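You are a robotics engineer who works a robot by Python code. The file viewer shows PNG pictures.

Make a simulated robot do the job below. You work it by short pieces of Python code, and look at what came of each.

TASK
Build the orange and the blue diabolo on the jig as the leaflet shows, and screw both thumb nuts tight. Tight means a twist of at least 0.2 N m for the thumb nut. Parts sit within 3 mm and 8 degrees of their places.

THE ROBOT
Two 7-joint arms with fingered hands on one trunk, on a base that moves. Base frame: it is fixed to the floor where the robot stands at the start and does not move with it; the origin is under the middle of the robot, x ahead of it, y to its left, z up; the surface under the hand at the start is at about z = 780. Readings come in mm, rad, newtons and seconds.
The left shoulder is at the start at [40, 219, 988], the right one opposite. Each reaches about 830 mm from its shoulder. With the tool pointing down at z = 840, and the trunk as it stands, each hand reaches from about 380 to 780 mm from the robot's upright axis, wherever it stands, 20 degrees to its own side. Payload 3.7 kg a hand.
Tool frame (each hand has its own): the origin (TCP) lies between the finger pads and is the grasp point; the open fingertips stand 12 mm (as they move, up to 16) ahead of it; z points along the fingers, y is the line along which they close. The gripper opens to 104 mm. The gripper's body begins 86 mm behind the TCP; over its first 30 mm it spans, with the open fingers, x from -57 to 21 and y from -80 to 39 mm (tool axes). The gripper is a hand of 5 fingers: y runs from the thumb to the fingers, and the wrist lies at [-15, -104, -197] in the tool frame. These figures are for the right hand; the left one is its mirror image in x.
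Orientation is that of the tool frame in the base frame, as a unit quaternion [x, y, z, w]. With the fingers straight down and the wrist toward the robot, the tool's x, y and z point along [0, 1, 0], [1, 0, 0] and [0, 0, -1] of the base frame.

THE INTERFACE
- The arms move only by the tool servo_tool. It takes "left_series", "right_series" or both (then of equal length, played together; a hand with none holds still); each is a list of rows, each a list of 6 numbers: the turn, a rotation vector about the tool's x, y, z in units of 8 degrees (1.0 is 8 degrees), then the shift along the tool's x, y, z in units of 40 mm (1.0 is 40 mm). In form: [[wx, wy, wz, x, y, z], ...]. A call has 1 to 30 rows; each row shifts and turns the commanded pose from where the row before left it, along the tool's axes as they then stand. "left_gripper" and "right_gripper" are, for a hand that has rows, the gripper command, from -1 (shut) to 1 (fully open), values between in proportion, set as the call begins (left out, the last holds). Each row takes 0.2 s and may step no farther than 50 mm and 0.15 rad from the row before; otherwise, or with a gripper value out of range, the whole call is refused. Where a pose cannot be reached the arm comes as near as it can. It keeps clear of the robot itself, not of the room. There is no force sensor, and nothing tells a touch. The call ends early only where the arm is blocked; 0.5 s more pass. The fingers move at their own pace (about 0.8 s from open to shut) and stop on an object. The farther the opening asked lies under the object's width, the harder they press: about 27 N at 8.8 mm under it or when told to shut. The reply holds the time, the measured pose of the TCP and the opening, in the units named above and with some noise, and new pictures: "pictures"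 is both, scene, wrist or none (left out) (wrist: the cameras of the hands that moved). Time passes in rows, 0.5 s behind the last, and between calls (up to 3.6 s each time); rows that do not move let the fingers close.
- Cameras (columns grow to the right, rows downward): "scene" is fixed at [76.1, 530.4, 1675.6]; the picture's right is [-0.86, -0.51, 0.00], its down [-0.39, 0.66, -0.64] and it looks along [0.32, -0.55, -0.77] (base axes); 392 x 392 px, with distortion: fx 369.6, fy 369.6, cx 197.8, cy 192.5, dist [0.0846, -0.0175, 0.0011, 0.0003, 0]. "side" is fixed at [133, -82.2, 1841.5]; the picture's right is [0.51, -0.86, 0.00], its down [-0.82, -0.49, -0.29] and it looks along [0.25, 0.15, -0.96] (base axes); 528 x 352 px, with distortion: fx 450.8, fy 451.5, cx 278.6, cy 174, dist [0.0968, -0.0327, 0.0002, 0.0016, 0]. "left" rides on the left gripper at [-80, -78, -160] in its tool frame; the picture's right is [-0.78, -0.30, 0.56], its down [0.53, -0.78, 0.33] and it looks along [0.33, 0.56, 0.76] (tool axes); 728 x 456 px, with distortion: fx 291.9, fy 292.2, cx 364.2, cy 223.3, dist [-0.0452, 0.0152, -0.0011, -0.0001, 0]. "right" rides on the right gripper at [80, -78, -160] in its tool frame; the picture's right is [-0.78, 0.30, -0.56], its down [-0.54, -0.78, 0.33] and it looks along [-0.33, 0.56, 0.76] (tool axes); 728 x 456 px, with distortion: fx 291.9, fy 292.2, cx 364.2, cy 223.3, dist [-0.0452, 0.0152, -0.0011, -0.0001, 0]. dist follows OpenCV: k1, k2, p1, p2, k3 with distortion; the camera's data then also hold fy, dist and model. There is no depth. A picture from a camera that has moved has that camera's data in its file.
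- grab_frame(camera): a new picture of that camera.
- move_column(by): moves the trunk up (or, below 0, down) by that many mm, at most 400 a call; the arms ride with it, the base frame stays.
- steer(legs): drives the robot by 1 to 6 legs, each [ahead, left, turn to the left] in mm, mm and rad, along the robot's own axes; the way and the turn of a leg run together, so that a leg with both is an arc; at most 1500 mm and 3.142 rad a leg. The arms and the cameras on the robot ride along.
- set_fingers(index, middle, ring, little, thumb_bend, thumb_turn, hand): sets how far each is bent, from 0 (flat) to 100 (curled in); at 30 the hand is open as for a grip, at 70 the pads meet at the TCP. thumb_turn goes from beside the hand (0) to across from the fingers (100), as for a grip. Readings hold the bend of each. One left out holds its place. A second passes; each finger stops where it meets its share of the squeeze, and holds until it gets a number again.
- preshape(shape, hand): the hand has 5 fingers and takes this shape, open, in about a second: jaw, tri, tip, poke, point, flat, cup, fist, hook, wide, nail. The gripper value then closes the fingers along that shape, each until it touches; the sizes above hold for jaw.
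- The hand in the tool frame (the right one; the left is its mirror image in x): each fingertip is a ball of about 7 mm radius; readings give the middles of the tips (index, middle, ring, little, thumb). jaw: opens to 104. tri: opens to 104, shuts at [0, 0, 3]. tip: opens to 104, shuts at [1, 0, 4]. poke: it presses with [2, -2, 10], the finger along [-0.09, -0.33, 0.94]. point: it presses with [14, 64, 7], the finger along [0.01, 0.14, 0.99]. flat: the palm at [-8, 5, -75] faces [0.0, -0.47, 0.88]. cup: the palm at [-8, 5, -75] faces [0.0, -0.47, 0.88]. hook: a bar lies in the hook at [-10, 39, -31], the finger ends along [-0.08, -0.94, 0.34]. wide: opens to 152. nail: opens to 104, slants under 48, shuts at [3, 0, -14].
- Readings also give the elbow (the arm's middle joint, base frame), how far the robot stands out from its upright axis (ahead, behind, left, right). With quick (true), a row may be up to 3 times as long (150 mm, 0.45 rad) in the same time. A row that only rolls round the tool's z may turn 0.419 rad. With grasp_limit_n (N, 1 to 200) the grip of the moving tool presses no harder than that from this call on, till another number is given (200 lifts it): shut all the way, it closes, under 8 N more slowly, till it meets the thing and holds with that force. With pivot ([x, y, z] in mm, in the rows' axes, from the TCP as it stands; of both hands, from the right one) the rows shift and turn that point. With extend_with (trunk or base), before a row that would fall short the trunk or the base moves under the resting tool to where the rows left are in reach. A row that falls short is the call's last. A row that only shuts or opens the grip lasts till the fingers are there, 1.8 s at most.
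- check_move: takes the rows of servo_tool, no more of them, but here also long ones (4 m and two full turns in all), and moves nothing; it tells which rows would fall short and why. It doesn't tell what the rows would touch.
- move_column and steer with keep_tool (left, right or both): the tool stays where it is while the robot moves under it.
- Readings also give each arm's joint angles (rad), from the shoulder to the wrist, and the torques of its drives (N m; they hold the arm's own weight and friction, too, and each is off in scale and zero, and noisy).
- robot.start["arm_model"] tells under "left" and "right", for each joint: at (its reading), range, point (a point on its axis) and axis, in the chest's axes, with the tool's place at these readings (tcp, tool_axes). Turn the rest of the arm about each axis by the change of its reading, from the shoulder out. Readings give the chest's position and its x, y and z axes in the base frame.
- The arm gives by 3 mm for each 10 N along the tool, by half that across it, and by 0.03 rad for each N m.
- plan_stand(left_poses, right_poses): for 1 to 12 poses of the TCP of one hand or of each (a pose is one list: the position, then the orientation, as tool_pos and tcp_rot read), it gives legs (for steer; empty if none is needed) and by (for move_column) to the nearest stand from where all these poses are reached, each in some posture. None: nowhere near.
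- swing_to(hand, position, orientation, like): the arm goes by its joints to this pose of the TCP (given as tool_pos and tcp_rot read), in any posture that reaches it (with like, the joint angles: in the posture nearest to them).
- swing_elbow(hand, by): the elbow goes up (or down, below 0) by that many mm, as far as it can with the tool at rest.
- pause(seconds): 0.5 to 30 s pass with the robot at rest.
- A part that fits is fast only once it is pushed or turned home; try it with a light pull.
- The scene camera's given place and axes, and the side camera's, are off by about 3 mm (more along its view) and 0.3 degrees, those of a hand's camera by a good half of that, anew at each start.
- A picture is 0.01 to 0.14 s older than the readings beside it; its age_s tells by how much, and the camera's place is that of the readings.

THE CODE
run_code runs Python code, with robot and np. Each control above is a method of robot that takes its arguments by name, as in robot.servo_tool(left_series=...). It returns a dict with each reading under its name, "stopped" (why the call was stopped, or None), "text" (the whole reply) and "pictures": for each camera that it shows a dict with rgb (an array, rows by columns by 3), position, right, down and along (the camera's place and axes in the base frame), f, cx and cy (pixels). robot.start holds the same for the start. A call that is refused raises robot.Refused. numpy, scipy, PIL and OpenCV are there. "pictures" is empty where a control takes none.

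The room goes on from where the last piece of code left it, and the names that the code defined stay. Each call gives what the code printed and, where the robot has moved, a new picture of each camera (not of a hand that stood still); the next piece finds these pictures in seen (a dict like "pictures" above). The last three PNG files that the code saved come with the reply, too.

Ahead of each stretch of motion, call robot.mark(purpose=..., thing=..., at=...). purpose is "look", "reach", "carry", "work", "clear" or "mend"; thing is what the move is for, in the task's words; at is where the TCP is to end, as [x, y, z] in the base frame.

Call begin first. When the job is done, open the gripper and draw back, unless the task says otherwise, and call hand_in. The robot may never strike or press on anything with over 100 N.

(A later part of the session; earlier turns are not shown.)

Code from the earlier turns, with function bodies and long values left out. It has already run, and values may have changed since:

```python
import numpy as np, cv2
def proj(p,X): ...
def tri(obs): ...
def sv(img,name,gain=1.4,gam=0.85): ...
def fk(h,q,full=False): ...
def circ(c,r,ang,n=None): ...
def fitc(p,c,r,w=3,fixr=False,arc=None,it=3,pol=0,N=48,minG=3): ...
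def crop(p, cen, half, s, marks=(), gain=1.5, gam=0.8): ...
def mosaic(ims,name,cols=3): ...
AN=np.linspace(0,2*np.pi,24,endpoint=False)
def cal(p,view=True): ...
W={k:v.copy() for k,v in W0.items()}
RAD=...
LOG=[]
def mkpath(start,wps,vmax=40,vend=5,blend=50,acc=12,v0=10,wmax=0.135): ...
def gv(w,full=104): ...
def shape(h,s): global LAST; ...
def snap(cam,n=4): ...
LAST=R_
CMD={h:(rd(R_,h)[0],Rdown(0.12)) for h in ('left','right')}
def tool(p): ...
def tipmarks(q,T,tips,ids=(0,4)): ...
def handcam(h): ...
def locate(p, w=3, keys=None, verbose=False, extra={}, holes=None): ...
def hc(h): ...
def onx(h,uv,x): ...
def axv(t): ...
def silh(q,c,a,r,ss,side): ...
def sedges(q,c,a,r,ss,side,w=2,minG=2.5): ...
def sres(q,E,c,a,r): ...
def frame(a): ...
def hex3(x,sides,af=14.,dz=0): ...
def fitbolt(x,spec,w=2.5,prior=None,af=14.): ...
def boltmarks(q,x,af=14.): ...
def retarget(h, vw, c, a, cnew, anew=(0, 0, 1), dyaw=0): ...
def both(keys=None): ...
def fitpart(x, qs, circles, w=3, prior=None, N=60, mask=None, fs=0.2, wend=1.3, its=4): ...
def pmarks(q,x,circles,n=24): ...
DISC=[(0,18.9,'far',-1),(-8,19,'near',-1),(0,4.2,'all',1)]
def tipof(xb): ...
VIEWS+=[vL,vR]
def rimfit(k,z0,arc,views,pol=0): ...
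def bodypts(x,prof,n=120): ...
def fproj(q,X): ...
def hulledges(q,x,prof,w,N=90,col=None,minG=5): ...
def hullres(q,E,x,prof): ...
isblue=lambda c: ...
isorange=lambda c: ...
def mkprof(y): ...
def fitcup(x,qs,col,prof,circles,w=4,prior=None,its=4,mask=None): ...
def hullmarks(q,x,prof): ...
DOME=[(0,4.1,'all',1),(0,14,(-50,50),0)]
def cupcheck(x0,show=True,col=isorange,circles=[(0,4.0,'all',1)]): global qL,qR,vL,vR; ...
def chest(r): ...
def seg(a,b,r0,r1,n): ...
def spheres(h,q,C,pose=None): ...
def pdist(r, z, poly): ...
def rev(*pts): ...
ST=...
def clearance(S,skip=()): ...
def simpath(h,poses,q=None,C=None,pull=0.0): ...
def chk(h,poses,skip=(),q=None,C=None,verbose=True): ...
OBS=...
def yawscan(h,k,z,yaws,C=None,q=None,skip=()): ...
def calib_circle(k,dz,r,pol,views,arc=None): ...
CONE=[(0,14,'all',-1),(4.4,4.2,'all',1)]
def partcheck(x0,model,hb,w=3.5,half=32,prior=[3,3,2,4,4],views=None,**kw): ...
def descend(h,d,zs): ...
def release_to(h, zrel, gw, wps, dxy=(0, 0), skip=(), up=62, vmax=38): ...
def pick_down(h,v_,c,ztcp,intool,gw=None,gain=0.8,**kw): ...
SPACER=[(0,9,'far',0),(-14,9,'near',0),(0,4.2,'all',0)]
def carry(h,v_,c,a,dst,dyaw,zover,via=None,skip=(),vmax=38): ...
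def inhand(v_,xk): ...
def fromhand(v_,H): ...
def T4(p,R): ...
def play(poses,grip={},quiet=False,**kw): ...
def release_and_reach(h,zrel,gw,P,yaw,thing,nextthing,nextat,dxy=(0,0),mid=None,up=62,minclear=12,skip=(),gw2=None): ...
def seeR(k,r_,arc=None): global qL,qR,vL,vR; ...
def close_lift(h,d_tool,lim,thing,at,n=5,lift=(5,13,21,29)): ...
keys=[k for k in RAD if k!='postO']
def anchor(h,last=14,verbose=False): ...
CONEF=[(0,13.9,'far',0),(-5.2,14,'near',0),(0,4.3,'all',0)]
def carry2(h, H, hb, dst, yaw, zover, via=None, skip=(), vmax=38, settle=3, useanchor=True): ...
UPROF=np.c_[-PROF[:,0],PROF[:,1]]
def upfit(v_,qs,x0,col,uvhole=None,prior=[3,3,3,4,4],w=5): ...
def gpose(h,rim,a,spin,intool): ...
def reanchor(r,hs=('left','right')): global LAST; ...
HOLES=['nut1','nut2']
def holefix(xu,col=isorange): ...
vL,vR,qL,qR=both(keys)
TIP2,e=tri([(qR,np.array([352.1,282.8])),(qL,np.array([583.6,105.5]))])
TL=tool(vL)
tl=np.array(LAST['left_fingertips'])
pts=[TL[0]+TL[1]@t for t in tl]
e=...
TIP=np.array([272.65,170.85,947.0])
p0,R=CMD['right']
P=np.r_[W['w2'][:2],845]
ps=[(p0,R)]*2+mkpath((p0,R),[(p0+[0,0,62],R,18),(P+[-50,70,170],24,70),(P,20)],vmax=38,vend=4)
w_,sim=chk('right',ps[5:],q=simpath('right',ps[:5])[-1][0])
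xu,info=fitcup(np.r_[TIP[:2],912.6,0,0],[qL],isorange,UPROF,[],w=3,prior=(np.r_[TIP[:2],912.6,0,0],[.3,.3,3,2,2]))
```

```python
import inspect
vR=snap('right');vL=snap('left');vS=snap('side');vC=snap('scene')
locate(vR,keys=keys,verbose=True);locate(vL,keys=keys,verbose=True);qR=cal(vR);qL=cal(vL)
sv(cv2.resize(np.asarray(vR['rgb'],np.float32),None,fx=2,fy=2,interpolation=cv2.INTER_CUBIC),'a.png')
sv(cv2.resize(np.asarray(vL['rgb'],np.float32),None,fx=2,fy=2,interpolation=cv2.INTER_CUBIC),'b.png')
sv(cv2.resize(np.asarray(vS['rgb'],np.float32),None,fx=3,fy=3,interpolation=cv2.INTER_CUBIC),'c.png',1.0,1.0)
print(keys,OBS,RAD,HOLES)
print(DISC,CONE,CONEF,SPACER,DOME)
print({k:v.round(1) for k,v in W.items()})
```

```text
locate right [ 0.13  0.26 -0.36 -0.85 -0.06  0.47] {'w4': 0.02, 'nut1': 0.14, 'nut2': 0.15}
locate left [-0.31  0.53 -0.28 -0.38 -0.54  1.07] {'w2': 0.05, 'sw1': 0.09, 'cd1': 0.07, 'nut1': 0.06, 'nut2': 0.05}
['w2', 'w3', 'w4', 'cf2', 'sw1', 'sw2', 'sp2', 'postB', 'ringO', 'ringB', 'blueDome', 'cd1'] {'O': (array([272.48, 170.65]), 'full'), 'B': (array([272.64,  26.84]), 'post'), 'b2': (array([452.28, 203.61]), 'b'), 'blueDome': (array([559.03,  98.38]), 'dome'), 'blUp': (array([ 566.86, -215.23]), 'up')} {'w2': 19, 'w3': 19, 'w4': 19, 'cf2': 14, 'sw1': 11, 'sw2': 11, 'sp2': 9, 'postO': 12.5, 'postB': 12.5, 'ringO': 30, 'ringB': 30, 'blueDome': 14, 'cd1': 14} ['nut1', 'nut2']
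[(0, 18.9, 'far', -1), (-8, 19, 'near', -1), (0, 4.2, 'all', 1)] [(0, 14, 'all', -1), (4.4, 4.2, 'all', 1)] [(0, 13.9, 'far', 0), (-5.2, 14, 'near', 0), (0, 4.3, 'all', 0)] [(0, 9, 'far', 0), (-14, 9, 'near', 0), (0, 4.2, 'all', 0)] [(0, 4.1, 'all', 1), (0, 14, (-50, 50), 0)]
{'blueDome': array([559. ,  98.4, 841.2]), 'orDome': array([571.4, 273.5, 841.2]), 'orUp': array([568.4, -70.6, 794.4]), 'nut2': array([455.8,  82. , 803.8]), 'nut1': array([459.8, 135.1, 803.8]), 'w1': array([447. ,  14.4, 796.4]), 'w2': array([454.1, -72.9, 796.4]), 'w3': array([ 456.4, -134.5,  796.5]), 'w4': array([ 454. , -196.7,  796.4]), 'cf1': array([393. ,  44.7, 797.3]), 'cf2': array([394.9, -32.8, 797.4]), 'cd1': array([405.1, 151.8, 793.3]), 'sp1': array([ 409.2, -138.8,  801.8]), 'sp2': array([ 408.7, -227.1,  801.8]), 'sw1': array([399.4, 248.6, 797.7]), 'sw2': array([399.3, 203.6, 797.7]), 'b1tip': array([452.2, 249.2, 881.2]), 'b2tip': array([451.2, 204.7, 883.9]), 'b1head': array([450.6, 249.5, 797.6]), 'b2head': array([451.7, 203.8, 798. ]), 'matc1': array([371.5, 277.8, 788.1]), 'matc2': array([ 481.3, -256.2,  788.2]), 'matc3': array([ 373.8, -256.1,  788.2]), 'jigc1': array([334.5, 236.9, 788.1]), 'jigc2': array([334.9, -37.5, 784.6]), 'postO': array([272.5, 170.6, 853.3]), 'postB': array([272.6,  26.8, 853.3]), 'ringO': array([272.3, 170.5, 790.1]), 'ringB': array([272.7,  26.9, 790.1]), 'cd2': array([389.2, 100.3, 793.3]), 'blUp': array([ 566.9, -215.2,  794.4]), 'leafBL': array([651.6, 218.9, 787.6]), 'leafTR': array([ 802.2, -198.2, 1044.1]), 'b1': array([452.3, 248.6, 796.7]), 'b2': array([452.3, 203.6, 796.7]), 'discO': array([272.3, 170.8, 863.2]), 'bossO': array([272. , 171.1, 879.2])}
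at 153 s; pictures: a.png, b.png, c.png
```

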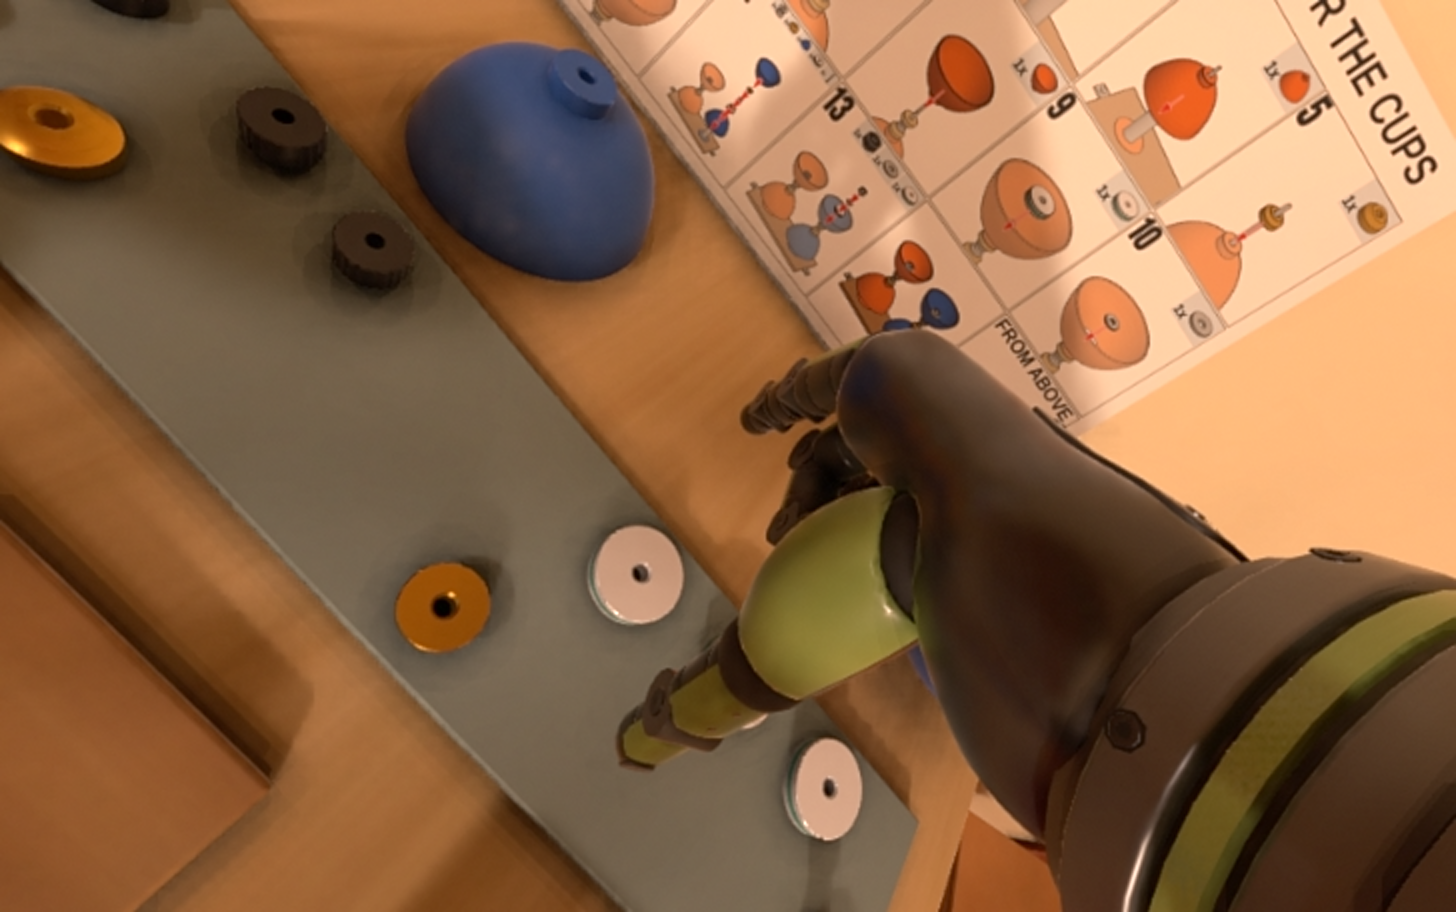

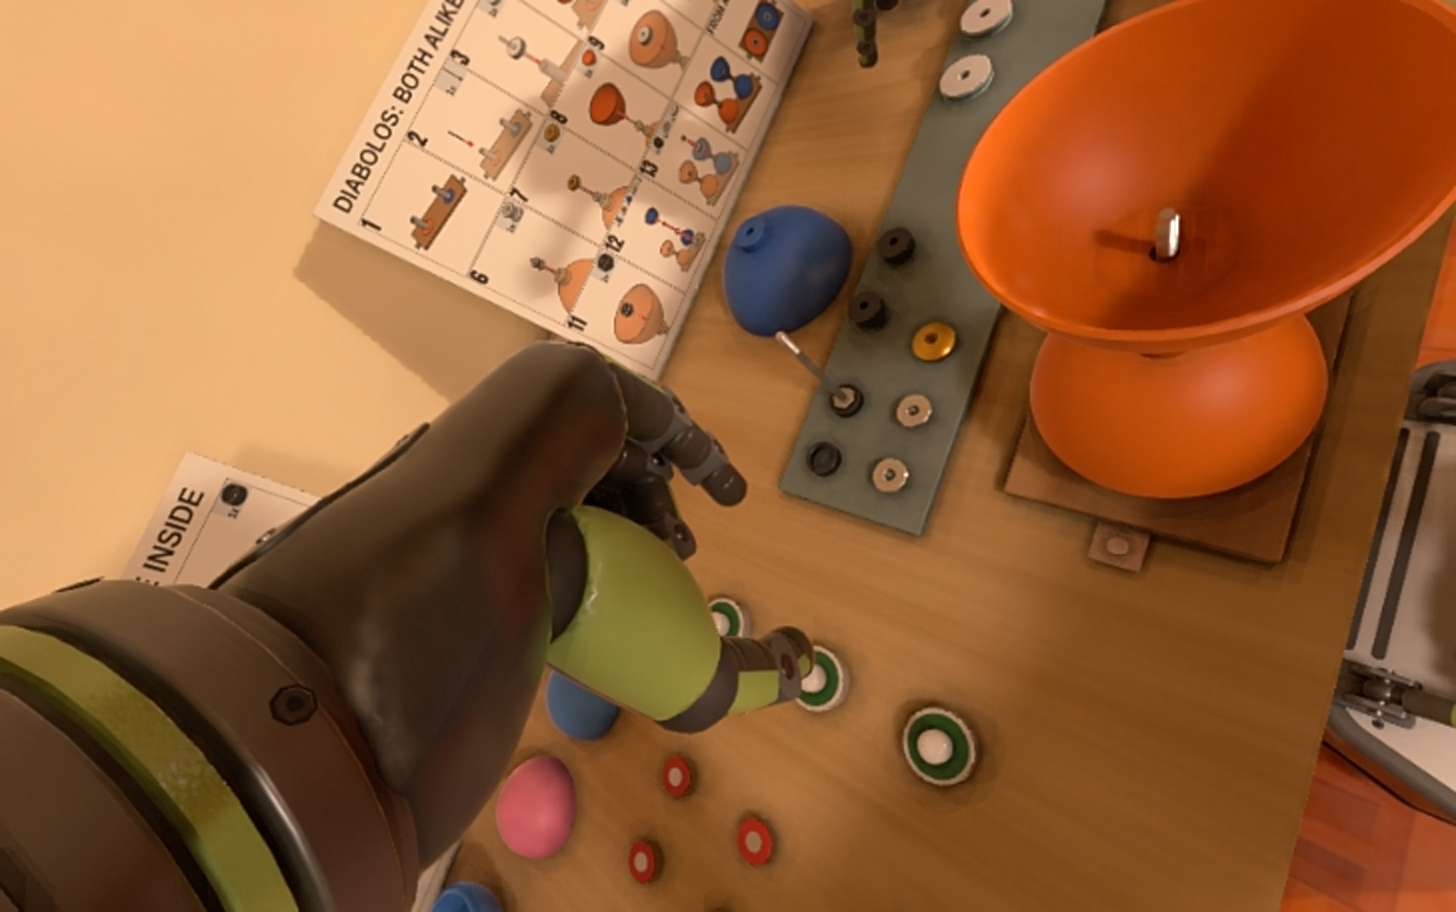

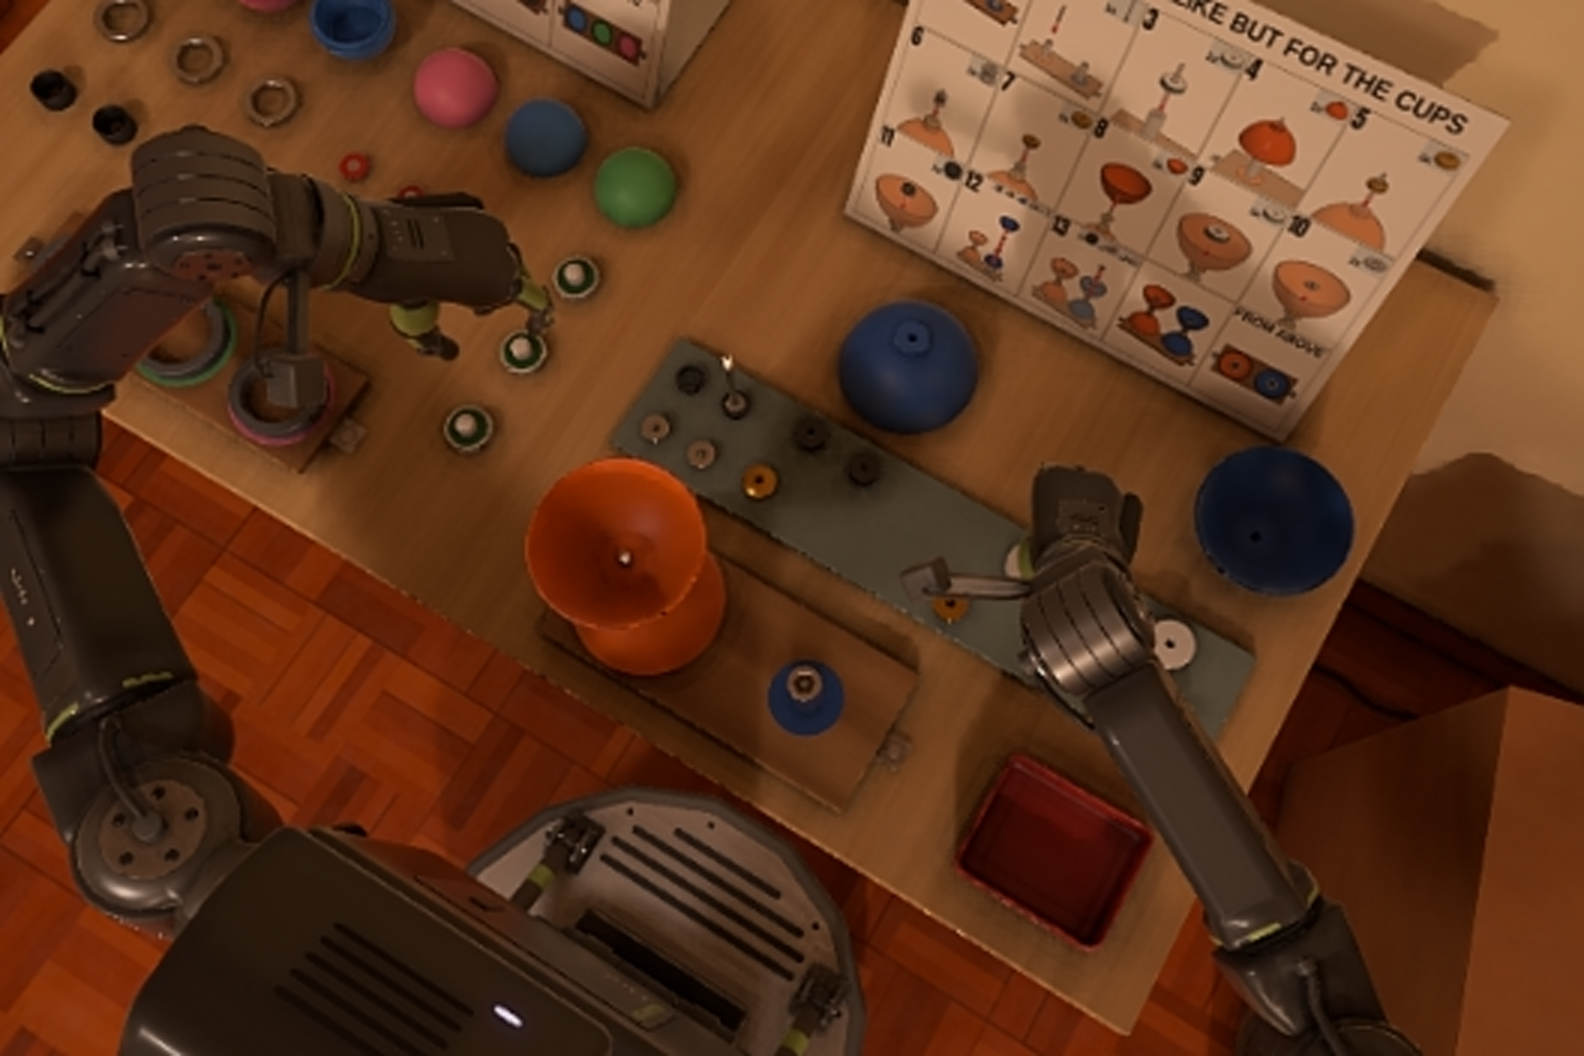

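```python
ims=[crop(qR,proj(qR,W['w2'])[0],36,7,[],1.1),crop(qR,proj(qR,W['w4'])[0],36,7,[],1.1),crop(qL,proj(qL,W['w2'])[0],21,12,[],1.1),crop(qL,proj(qL,W['w3'])[0],21,12,[],1.1),crop(qR,(520,100),36,7,[],1.0,1.0),crop(qR,(563,102),18,14,[],1.0,1.0)]
mosaic(ims,'a.png')
ims=[crop(qL,proj(qL,W[k])[0],18,14,[],1.5) for k in ('sw1','sw2','nut1','nut2')]+[crop(qR,proj(qR,W[k])[0],31.5,8,[],2.2) for k in ('nut1','nut2')]
mosaic(ims,'b.png')
```

```text
at 153 s; pictures: a.png, b.png
```

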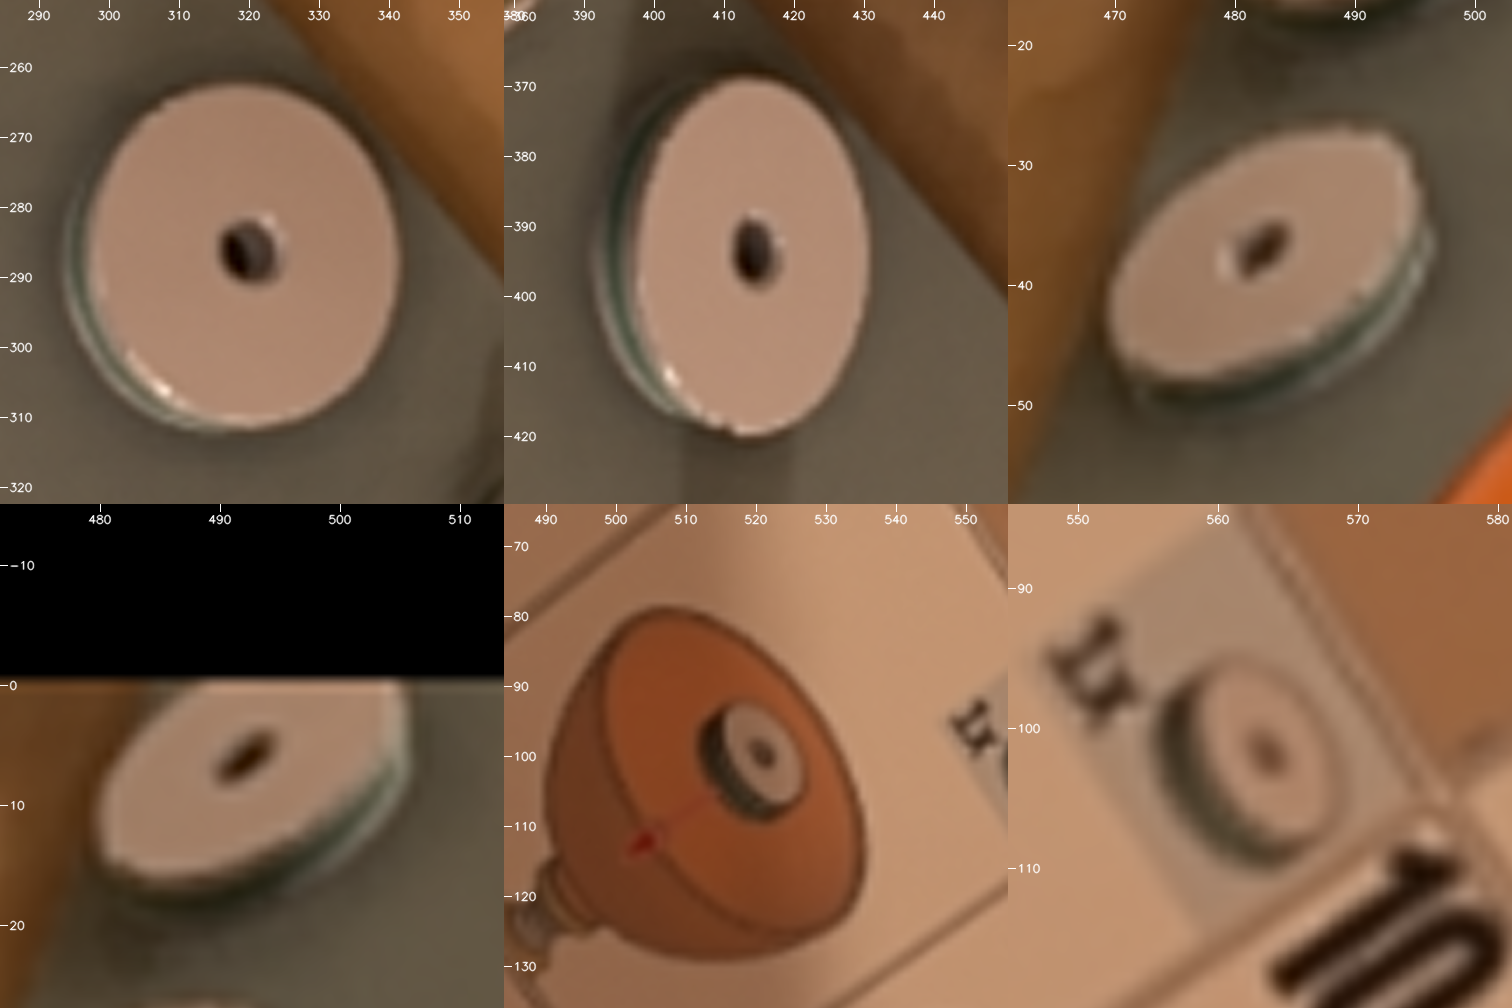

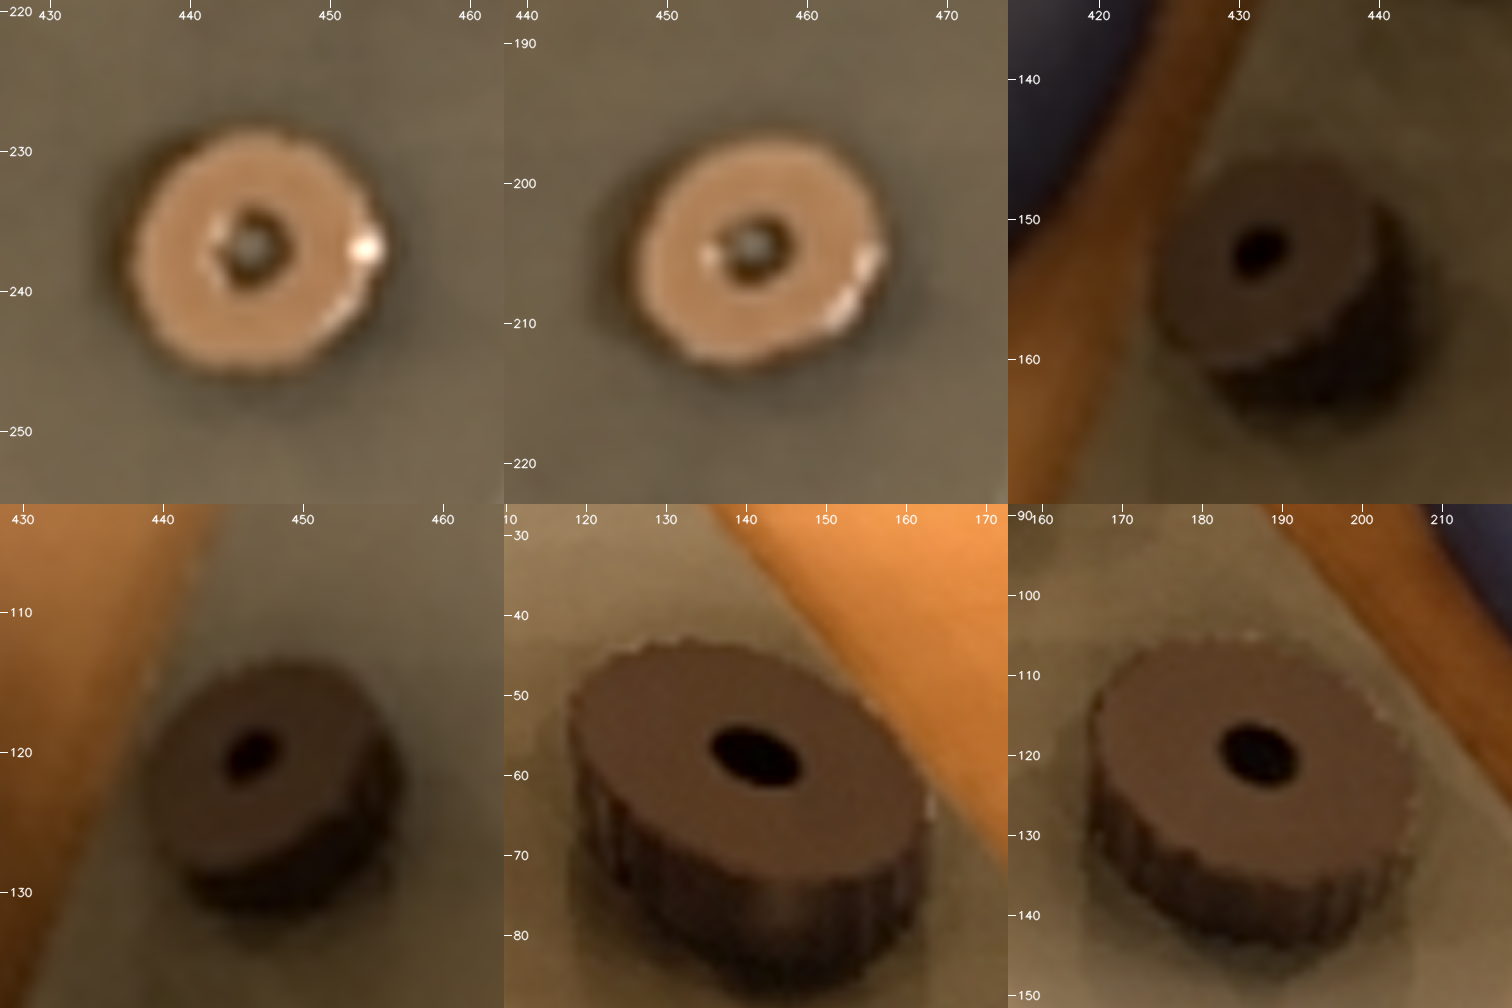

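```python
print(LAST['left_fingertips'],LAST['left_width'],LAST['right_fingertips'],LAST['right_width'])
for r in LOG:
    for h in ('left','right'):
        b=np.array(r[h+'_bend'] if not isinstance(r[h+'_bend'],dict) else list(r[h+'_bend'].values()))
        t=r[h+'_fingertips']; t=np.array(t if not isinstance(t,dict) else list(t.values()))
        if h=='right' or r['time_s']<60: print(round(r['time_s']),h,r[h+'_width'],t[0],t[4],b)
print(LAST['text'])
```

```text
5   3.2] [ 68.  98.  99. 100.  67. 100.]
20 right 32.2 [  2.   23.1 -14.6] [  1.3 -25.6 -15.3] [ 70.  96.  98. 100.  50. 100.]
21 left 0.0 [-2.3  4.1  3.9] [  0.  -11.5   3.2] [ 67.  97.  99. 100.  67. 100.]
21 right 31.3 [  1.8  22.3 -13.3] [  1.3 -25.6 -15.3] [ 70.  99. 100. 100.  50. 100.]
23 left 0.0 [-1.3  5.2  3.8] [ -0.3 -11.2   3.2] [ 67.  97.  99. 100.  67. 100.]
23 right 31.3 [  1.8  22.3 -13.3] [  1.3 -25.6 -15.3] [ 70.  99. 100. 100.  50. 100.]
24 left 0.0 [-1.3  5.2  3.8] [ -0.3 -11.2   3.2] [ 67.  97.  99. 100.  68. 100.]
24 right 31.3 [  1.8  22.3 -13.3] [  1.3 -25.6 -15.3] [ 70.  99. 100. 100.  50. 100.]
25 left 0.0 [-1.3  5.2  3.8] [ -0.3 -11.2   3.2] [ 67.  97.  99. 100.  68. 100.]
25 right 31.3 [  1.8  22.3 -13.3] [  1.3 -25.6 -15.3] [ 70.  99. 100. 100.  50. 100.]
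26 left 0.0 [-1.3  5.2  3.8] [ -0.3 -11.2   3.2] [ 67.  97.  99. 100.  68. 100.]
26 right 31.3 [  1.8  22.3 -13.3] [  1.3 -25.6 -15.3] [ 70.  99. 100. 100.  50. 100.]
31 left 45.0 [ 0.4 29.9  3.9] [  0.4 -30.9   2.5] [ 52.  93.  95.  96.  53. 100.]
31 right 31.7 [  1.8  22.3 -13.3] [  2.5 -24.3 -15. ] [ 70.  99. 100. 100.  50. 100.]
32 left 45.0 [ 0.4 29.9  3.9] [  0.4 -30.9   2.5] [ 52.  93.  95.  96.  53. 100.]
32 right 31.7 [  1.8  22.3 -13.3] [  2.5 -24.3 -15. ] [ 70.  99. 100. 100.  50. 100.]
33 left 21.8 [ 0.  16.2  4.4] [  0.  -21.8   2.9] [ 62.  93.  95.  96.  60. 100.]
33 right 31.7 [  1.8  22.3 -13.3] [  2.5 -24.3 -15. ] [ 70.  99. 100. 100.  50. 100.]
35 left 20.5 [ 0.  16.2  4.4] [  0.2 -19.8   3. ] [ 63. 100. 100. 100.  61. 100.]
35 right 31.7 [  1.8  22.3 -13.3] [  2.5 -24.3 -15. ] [ 70.  99. 100. 100.  50. 100.]
38 left 20.5 [ 0.  16.2  4.4] [ -1.3 -19.8   2.3] [ 63. 100. 100. 100.  61. 100.]
38 right 31.1 [  1.8  22.5 -14.3] [  2.  -24.3 -13.7] [ 70.  99. 100. 100.  50. 100.]
39 left 20.5 [ 0.  16.2  4.4] [ -1.3 -19.8   2.3] [ 63. 100. 100. 100.  61. 100.]
39 right 31.1 [  1.8  22.5 -14.3] [  2.  -24.3 -13.7] [ 70.  99. 100. 100.  50. 100.]
40 left 20.5 [ 0.  16.2  4.4] [ -1.3 -19.8   2.3] [ 63. 100. 100. 100.  61. 100.]
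40 right 31.2 [  1.8  22.5 -14.3] [  1.8 -25.1 -15. ] [ 70.  99. 100. 100.  50. 100.]
41 left 20.5 [ 0.  16.2  4.4] [ -1.3 -19.8   2.3] [ 63. 100. 100. 100.  61. 100.]
41 right 31.2 [  1.8  22.5 -14.3] [  1.8 -25.1 -15. ] [ 70.  99. 100. 100.  50. 100.]
45 left 20.9 [ 0.  16.9  3.5] [ -0.6 -19.6   2.3] [ 61. 100. 100. 100.  61. 100.]
45 right 53.9 [ 0.4 34.9 -8.7] [ -0.2 -34.7 -10.9] [ 55.  93.  95.  97.  38. 100.]
48 left 21.0 [ 0.  16.9  3.5] [ -0.1 -19.9   2.8] [ 62. 100. 100. 100.  60. 100.]
48 right 53.9 [ 0.4 34.9 -8.7] [ -0.2 -34.7 -10.9] [ 55.  93.  95.  97.  38. 100.]
48 left 21.3 [-0.1 15.5  4.4] [  0.6 -20.1   2.1] [ 62. 100. 100. 100.  60. 100.]
48 right 53.9 [ 0.4 34.9 -8.7] [ -0.2 -34.7 -10.9] [ 55.  93.  95.  97.  38. 100.]
50 left 21.3 [-0.1 15.5  4.4] [  0.6 -20.1   2.1] [ 62. 100. 100. 100.  60. 100.]
50 right 53.9 [ 0.4 34.9 -8.7] [ -0.2 -34.7 -10.9] [ 55.  93.  95.  97.  38. 100.]
51 left 21.7 [-0.1 15.5  4.4] [ -2.  -19.6   3.5] [ 63. 100. 100. 100.  60. 100.]
51 right 53.9 [ 0.4 34.9 -8.7] [ -0.2 -34.7 -10.9] [ 55.  93.  95.  97.  38. 100.]
56 left 45.9 [-0.5 30.4  4.4] [ -0.4 -32.2   2.9] [ 51.  93.  95.  96.  52. 100.]
56 right 53.9 [ 0.4 34.9 -8.7] [ -0.2 -34.7 -10.9] [ 55.  93.  95.  97.  38. 100.]
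58 left 45.9 [-0.5 30.4  4.4] [ -0.4 -32.2   2.9] [ 51.  93.  95.  96.  52. 100.]
58 right 41.1 [  2.4  27.9 -13.7] [  1.9 -27.7 -15. ] [ 64.  93.  95.  97.  43. 100.]
59 left 45.9 [-0.5 30.4  4.4] [ -0.4 -32.2   2.9] [ 51.  93.  95.  96.  52. 100.]
59 right 41.1 [  2.2  28.  -14.1] [  1.9 -27.7 -15. ] [ 65.  93.  95.  97.  43. 100.]
61 right 23.2 [  3.8  18.8 -13.5] [  2.8 -19.6 -14.7] [ 72.  96.  97.  99.  50. 100.]
62 right 22.2 [  3.8  18.8 -13.5] [  2.8 -19.6 -14.7] [ 72.  99. 100. 100.  50. 100.]
65 right 22.2 [  3.8  18.8 -13.5] [  2.8 -19.6 -14.7] [ 72.  99. 100. 100.  50. 100.]
66 right 21.8 [  3.8  18.8 -13.5] [  2.8 -19.6 -14.7] [ 72.  99. 100. 100.  50. 100.]
67 right 21.8 [  3.8  18.8 -13.5] [  2.8 -19.6 -14.7] [ 72.  99. 100. 100.  50. 100.]
72 right 40.6 [  2.1  26.9 -14.5] [  0.8 -28.4 -14.6] [ 64.  93.  95.  97.  43. 100.]
73 right 28.2 [  3.4  18.6 -15.1] [  2.1 -21.  -16.4] [ 72.  95.  97.  98.  50. 100.]
75 right 13.7 [  3.6  13.3 -15. ] [  3.8 -15.  -15.9] [ 74.  95.  98.  99.  50. 100.]
77 right 13.8 [  3.2  13.  -14.8] [  3.8 -15.  -15.9] [ 74.  98.  99. 100.  50. 100.]
81 right 13.8 [  3.2  13.  -14.8] [  3.8 -15.  -15.9] [ 74.  98.  99. 100.  50. 100.]
82 right 13.8 [  3.2  13.  -14.8] [  3.8 -15.  -15.9] [ 74.  98.  99. 100.  50. 100.]
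84 right 13.8 [  3.2  13.  -14.8] [  3.8 -15.  -15.9] [ 74.  98.  99. 100.  50. 100.]
85 right 14.2 [  3.2  13.  -14.8] [  3.8 -15.  -15.9] [ 74.  98.  99. 100.  50. 100.]
89 right 40.9 [  0.4  27.4 -14.8] [  0.4 -27.9 -15. ] [ 65.  93.  95.  96.  43. 100.]
90 right 36.6 [  1.7  25.9 -14.4] [  0.4 -26.3 -15. ] [ 68.  93.  95.  96.  45. 100.]
92 right 21.5 [  3.   17.4 -12.7] [  2.  -20.7 -14.6] [ 72.  99. 100. 100.  50. 100.]
94 right 21.2 [  3.   17.4 -12.7] [  2.  -20.7 -14.6] [ 72.  99. 100. 100.  50. 100.]
97 right 21.2 [  3.   17.4 -12.7] [  2.  -20.7 -14.6] [ 72.  99. 100. 100.  50. 100.]
99 right 21.2 [  3.   17.4 -12.7] [  2.  -20.7 -14.6] [ 72.  99. 100. 100.  50. 100.]
100 right 22.4 [  2.8  17.2 -14.3] [  2.  -20.7 -14.6] [ 72.  99. 100. 100.  50. 100.]
105 right 41.2 [  1.   26.9 -13.8] [  1.1 -27.2 -14.8] [ 64.  93.  95.  96.  43. 100.]
106 right 148.9 [  6.1  80.3 -11.8] [  0.  -83.  -14.5] [ 15.  19.  20.  14.   0. 100.]
107 right 134.4 [ 6.4 74.2 -7.4] [  0.3 -74.8  -6.6] [ 21.  21.  19.   9.   0. 100.]
109 right 115.0 [ 6.1 62.8  0.9] [  0.3 -67.7  -4. ] [26. 29. 33. 37.  0. 97.]
110 right 105.6 [ 5.1 47.5  5.1] [  1.5 -62.4   0. ] [38. 31. 29. 37. 38. 96.]
113 right 106.6 [ 5.7 58.9  2.8] [  0.1 -60.7   0.9] [31. 30. 30. 30. 34. 97.]
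117 right 139.5 [ 6.9 75.6 -9.2] [ -0.6 -77.8  -8.3] [ 19.  20.  18.   9.   0. 100.]
121 right 139.5 [ 6.9 75.6 -9.2] [ -0.6 -77.8  -8.3] [ 19.  20.  18.   8.   0. 100.]
122 right 134.9 [ 6.8 73.9 -6.6] [  0.1 -75.   -8. ] [ 21.  22.  19.  11.   0. 100.]
124 right 116.5 [ 6.2 65.4 -2.4] [  0.3 -70.3  -4.1] [27. 30. 32. 33.  0. 97.]
125 right 114.7 [ 5.8 65.3 -1.8] [  0.2 -63.2   0.3] [28. 28. 29. 31. 38. 97.]
126 right 114.6 [ 6.  64.8 -1.4] [  0.  -63.   -1.3] [28. 29. 30. 31. 22. 97.]
128 right 113.7 [ 6.  64.8 -1.4] [  0.  -63.   -1.3] [29. 29. 30. 31. 38. 97.]
133 right 112.1 [ 6.  64.8 -1.4] [  1.1 -63.9  -0.1] [28. 29. 30. 31. 38. 96.]
135 right 111.8 [ 7.2 63.7 -0.6] [ -0.3 -65.1  -1.3] [28. 29. 30. 31. 38. 97.]
137 right 112.7 [ 7.2 63.7 -0.6] [ -0.3 -65.1  -1.3] [29. 29. 30. 31. 38. 97.]
142 right 138.1 [ 6.7 75.3 -8.9] [ -0.2 -77.1  -8.4] [ 20.  20.  19.   8.   0. 100.]
142 right 92.3 [-0.4 58.8  1.5] [  1.9 -59.7   1.7] [31. 90. 93. 93. 33. 96.]
time_s: 142.4
left_tool_pos: [352.7, 324.8, 981.2]
left_tcp_rot: [0.914, 0.406, -0.002, -0.002]
left_width: 45.9
left_shape: tip
left_bend: [51.0, 93.0, 95.0, 96.0, 52.0, 100.0]
left_fingertips: [[-0.5, 30.4, 4.4], [9.0, -3.6, -47.1], [24.3, -7.1, -55.6], [35.3, -8.4, -62.8], [-0.4, -32.2, 2.9]]
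left_joint angles: [1.395, 1.094, -0.649, 1.93, 1.705, -1.672, 0.117]
left_joint torques: [10.34, 2.64, 4.64, -0.28, -0.09, 0.87, 0.09]
left_elbow: [134.9, 556.7, 977.9]
right_tool_pos: [454.9, -74.9, 846.4]
right_tcp_rot: [0.573, 0.82, 0.0, 0.004]
right_width: 92.3
right_shape: tip
right_bend: [31.0, 90.0, 93.0, 93.0, 33.0, 96.0]
right_fingertips: [[-0.4, 58.8, 1.5], [-9.6, -1.6, -41.8], [-25.4, -6.8, -52.1], [-36.3, -9.0, -56.3], [1.9, -59.7, 1.7]]
right_joint angles: [1.543, 0.799, -1.358, 1.892, -1.972, 1.281, -2.381]
right_joint torques: [14.73, 0.23, 7.64, 0.58, -0.47, -0.57, -0.07]
right_elbow: [211.6, -372.4, 990.1]
trunk travel left (down, up): [-228.0, 244.0]
robot x, y, heading: [-59.3, 67.3, -0.0]
stands out: [585.0, 427.0, 573.0, 502.0]
chest position: [-62.1, 63.6, 988.9]
chest axes: [[1.0, -0.0039, -0.0013], [0.0039, 1.0, -0.0006], [0.0013, 0.0006, 1.0]]
at 153 s; pictures: none, as the robot has not moved
```

```python
f=seeR('w2',19,None)
f=fitc(qR,W['w2'],18.9,2,pol=-1);print(f)
robot.mark(purpose='reach',thing='white disc',at=[454,-73,798])
r=pick_down('right',vR,f[0],798.5,[0.3,-1.0],gw=48)
vR=snap('right');locate(vR,keys=keys,verbose=True);qR=cal(vR);T=tool(vR)
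f=fitc(qR,W['w2'],18.9,2,pol=-1);print(T[0],f,T[1].T@(f[0]-T[0]))
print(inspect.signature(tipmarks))
tp=np.array(LAST['right_fingertips'])[[0,4]]@T[1].T+T[0];print(tp)
mosaic([crop(qR,proj(qR,W['w2'])[0],70,7,[proj(qR,circ(f[0],19,AN)),proj(qR,tp)],1.4)],'a.png')
```

```text
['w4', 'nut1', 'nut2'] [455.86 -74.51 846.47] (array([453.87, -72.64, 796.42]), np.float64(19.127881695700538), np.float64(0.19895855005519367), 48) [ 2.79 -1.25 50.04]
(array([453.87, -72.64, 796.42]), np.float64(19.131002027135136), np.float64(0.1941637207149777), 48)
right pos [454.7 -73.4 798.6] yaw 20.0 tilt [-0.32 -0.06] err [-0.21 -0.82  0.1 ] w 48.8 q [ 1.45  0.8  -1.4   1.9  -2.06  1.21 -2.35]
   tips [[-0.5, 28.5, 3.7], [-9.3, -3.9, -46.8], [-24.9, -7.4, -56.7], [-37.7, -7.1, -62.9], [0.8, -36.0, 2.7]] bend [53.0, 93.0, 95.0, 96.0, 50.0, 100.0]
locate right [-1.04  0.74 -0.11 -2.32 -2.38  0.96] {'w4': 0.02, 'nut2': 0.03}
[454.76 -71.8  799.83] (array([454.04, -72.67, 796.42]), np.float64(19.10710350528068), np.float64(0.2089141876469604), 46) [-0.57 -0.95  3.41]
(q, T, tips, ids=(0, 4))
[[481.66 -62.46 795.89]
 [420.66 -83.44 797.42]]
at 160 s; pictures: scene, right, side, a.png
```

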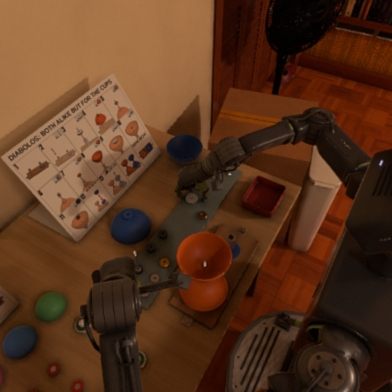

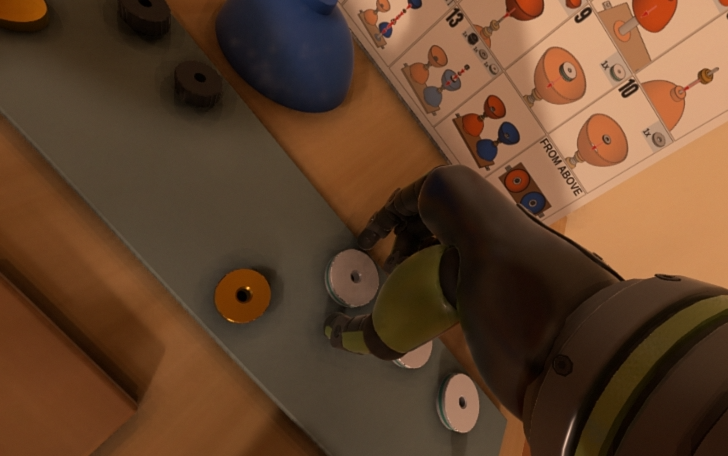

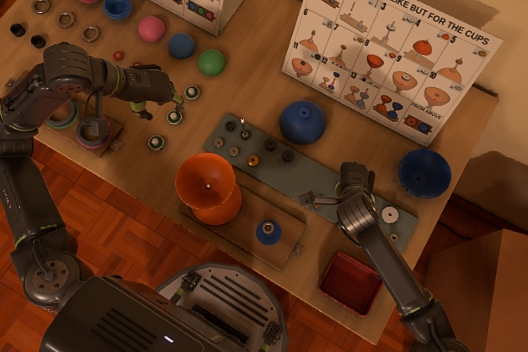

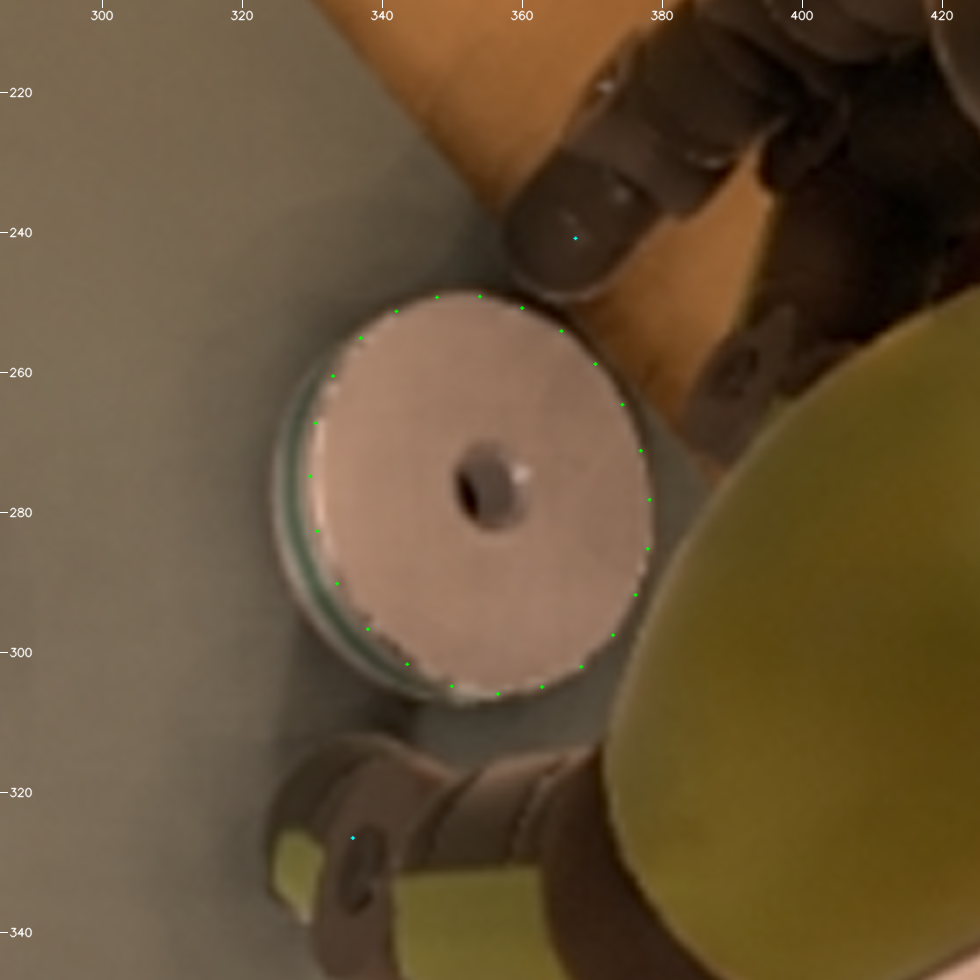

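```python
def fest(h,a,b):
    q=np.array(b[h+'_joint angles']);p,Rt,pts,axs=fk(h,q,True);Jv=np.cross(axs,p-pts)/1000
    d=np.array(b[h+'_joint torques'])-np.array(a[h+'_joint torques'])
    F=-np.linalg.lstsq(Jv,d,rcond=None)[0];print('dtq',d,'F on tool',F,'Jz',Jv[:,2],'res',d+Jv@F);return F
fest('right',LOG[-2],LOG[-1])
for r in LOG[-6:]: print(r['time_s'],r['right_tool_pos'],r['right_joint torques'])
q=LAST['right_joint angles'];p,R=fk('right',q);C=chest(LAST);print(C[1]@p+C[0],CMD['right'][0])
vL=snap('left');locate(vL,keys=keys,verbose=True);qL=cal(vL)
mosaic([crop(qL,proj(qL,W['w2'])[0]+[0,10],(60,45),10,[proj(qL,circ(f[0],19,AN)),proj(qL,tp)],1.6),crop(cal(vC:=snap('scene')),proj(cal(vC),W['w2'])[0],(24,22),20,[proj(cal(vC),tp)],2.2)],'a.png',cols=1)
```

```text
dtq [-1.61 -0.18 -1.96 -0.05  0.17  0.24 -0.04] F on tool [-0.24 -0.36  4.1 ] Jz [ 0.48 -0.01  0.4   0.03 -0.06 -0.08  0.01] res [ 0.31 -0.06 -0.38  0.04 -0.06 -0.01 -0.02]
133.3 [269.5, 176.0, 997.9] [12.02, 2.52, 6.71, -1.81, -0.72, -0.38, -0.02]
135.0 [267.0, 174.7, 990.7] [13.11, 2.37, 6.47, -1.74, -0.67, -0.31, -0.02]
136.7 [267.3, 175.5, 965.8] [12.61, 2.31, 6.55, -1.54, -0.83, -0.38, 0.01]
141.5 [455.2, -74.9, 846.2] [14.61, 0.66, 7.36, 0.74, -0.55, -0.68, -0.05]
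142.4 [454.9, -74.9, 846.4] [14.73, 0.23, 7.64, 0.58, -0.47, -0.57, -0.07]
159.9 [454.7, -73.4, 798.6] [13.12, 0.05, 5.68, 0.53, -0.3, -0.33, -0.11]
[452.49 -73.16 801.92] [454.91 -72.58 798.5 ]
locate left [ 0.12  0.25 -0.13 -0.68  1.25  0.95] {'sw2': 0.07, 'cd1': 0.09, 'nut1': 0.08, 'nut2': 0.09}
at 160 s; pictures: a.png
```

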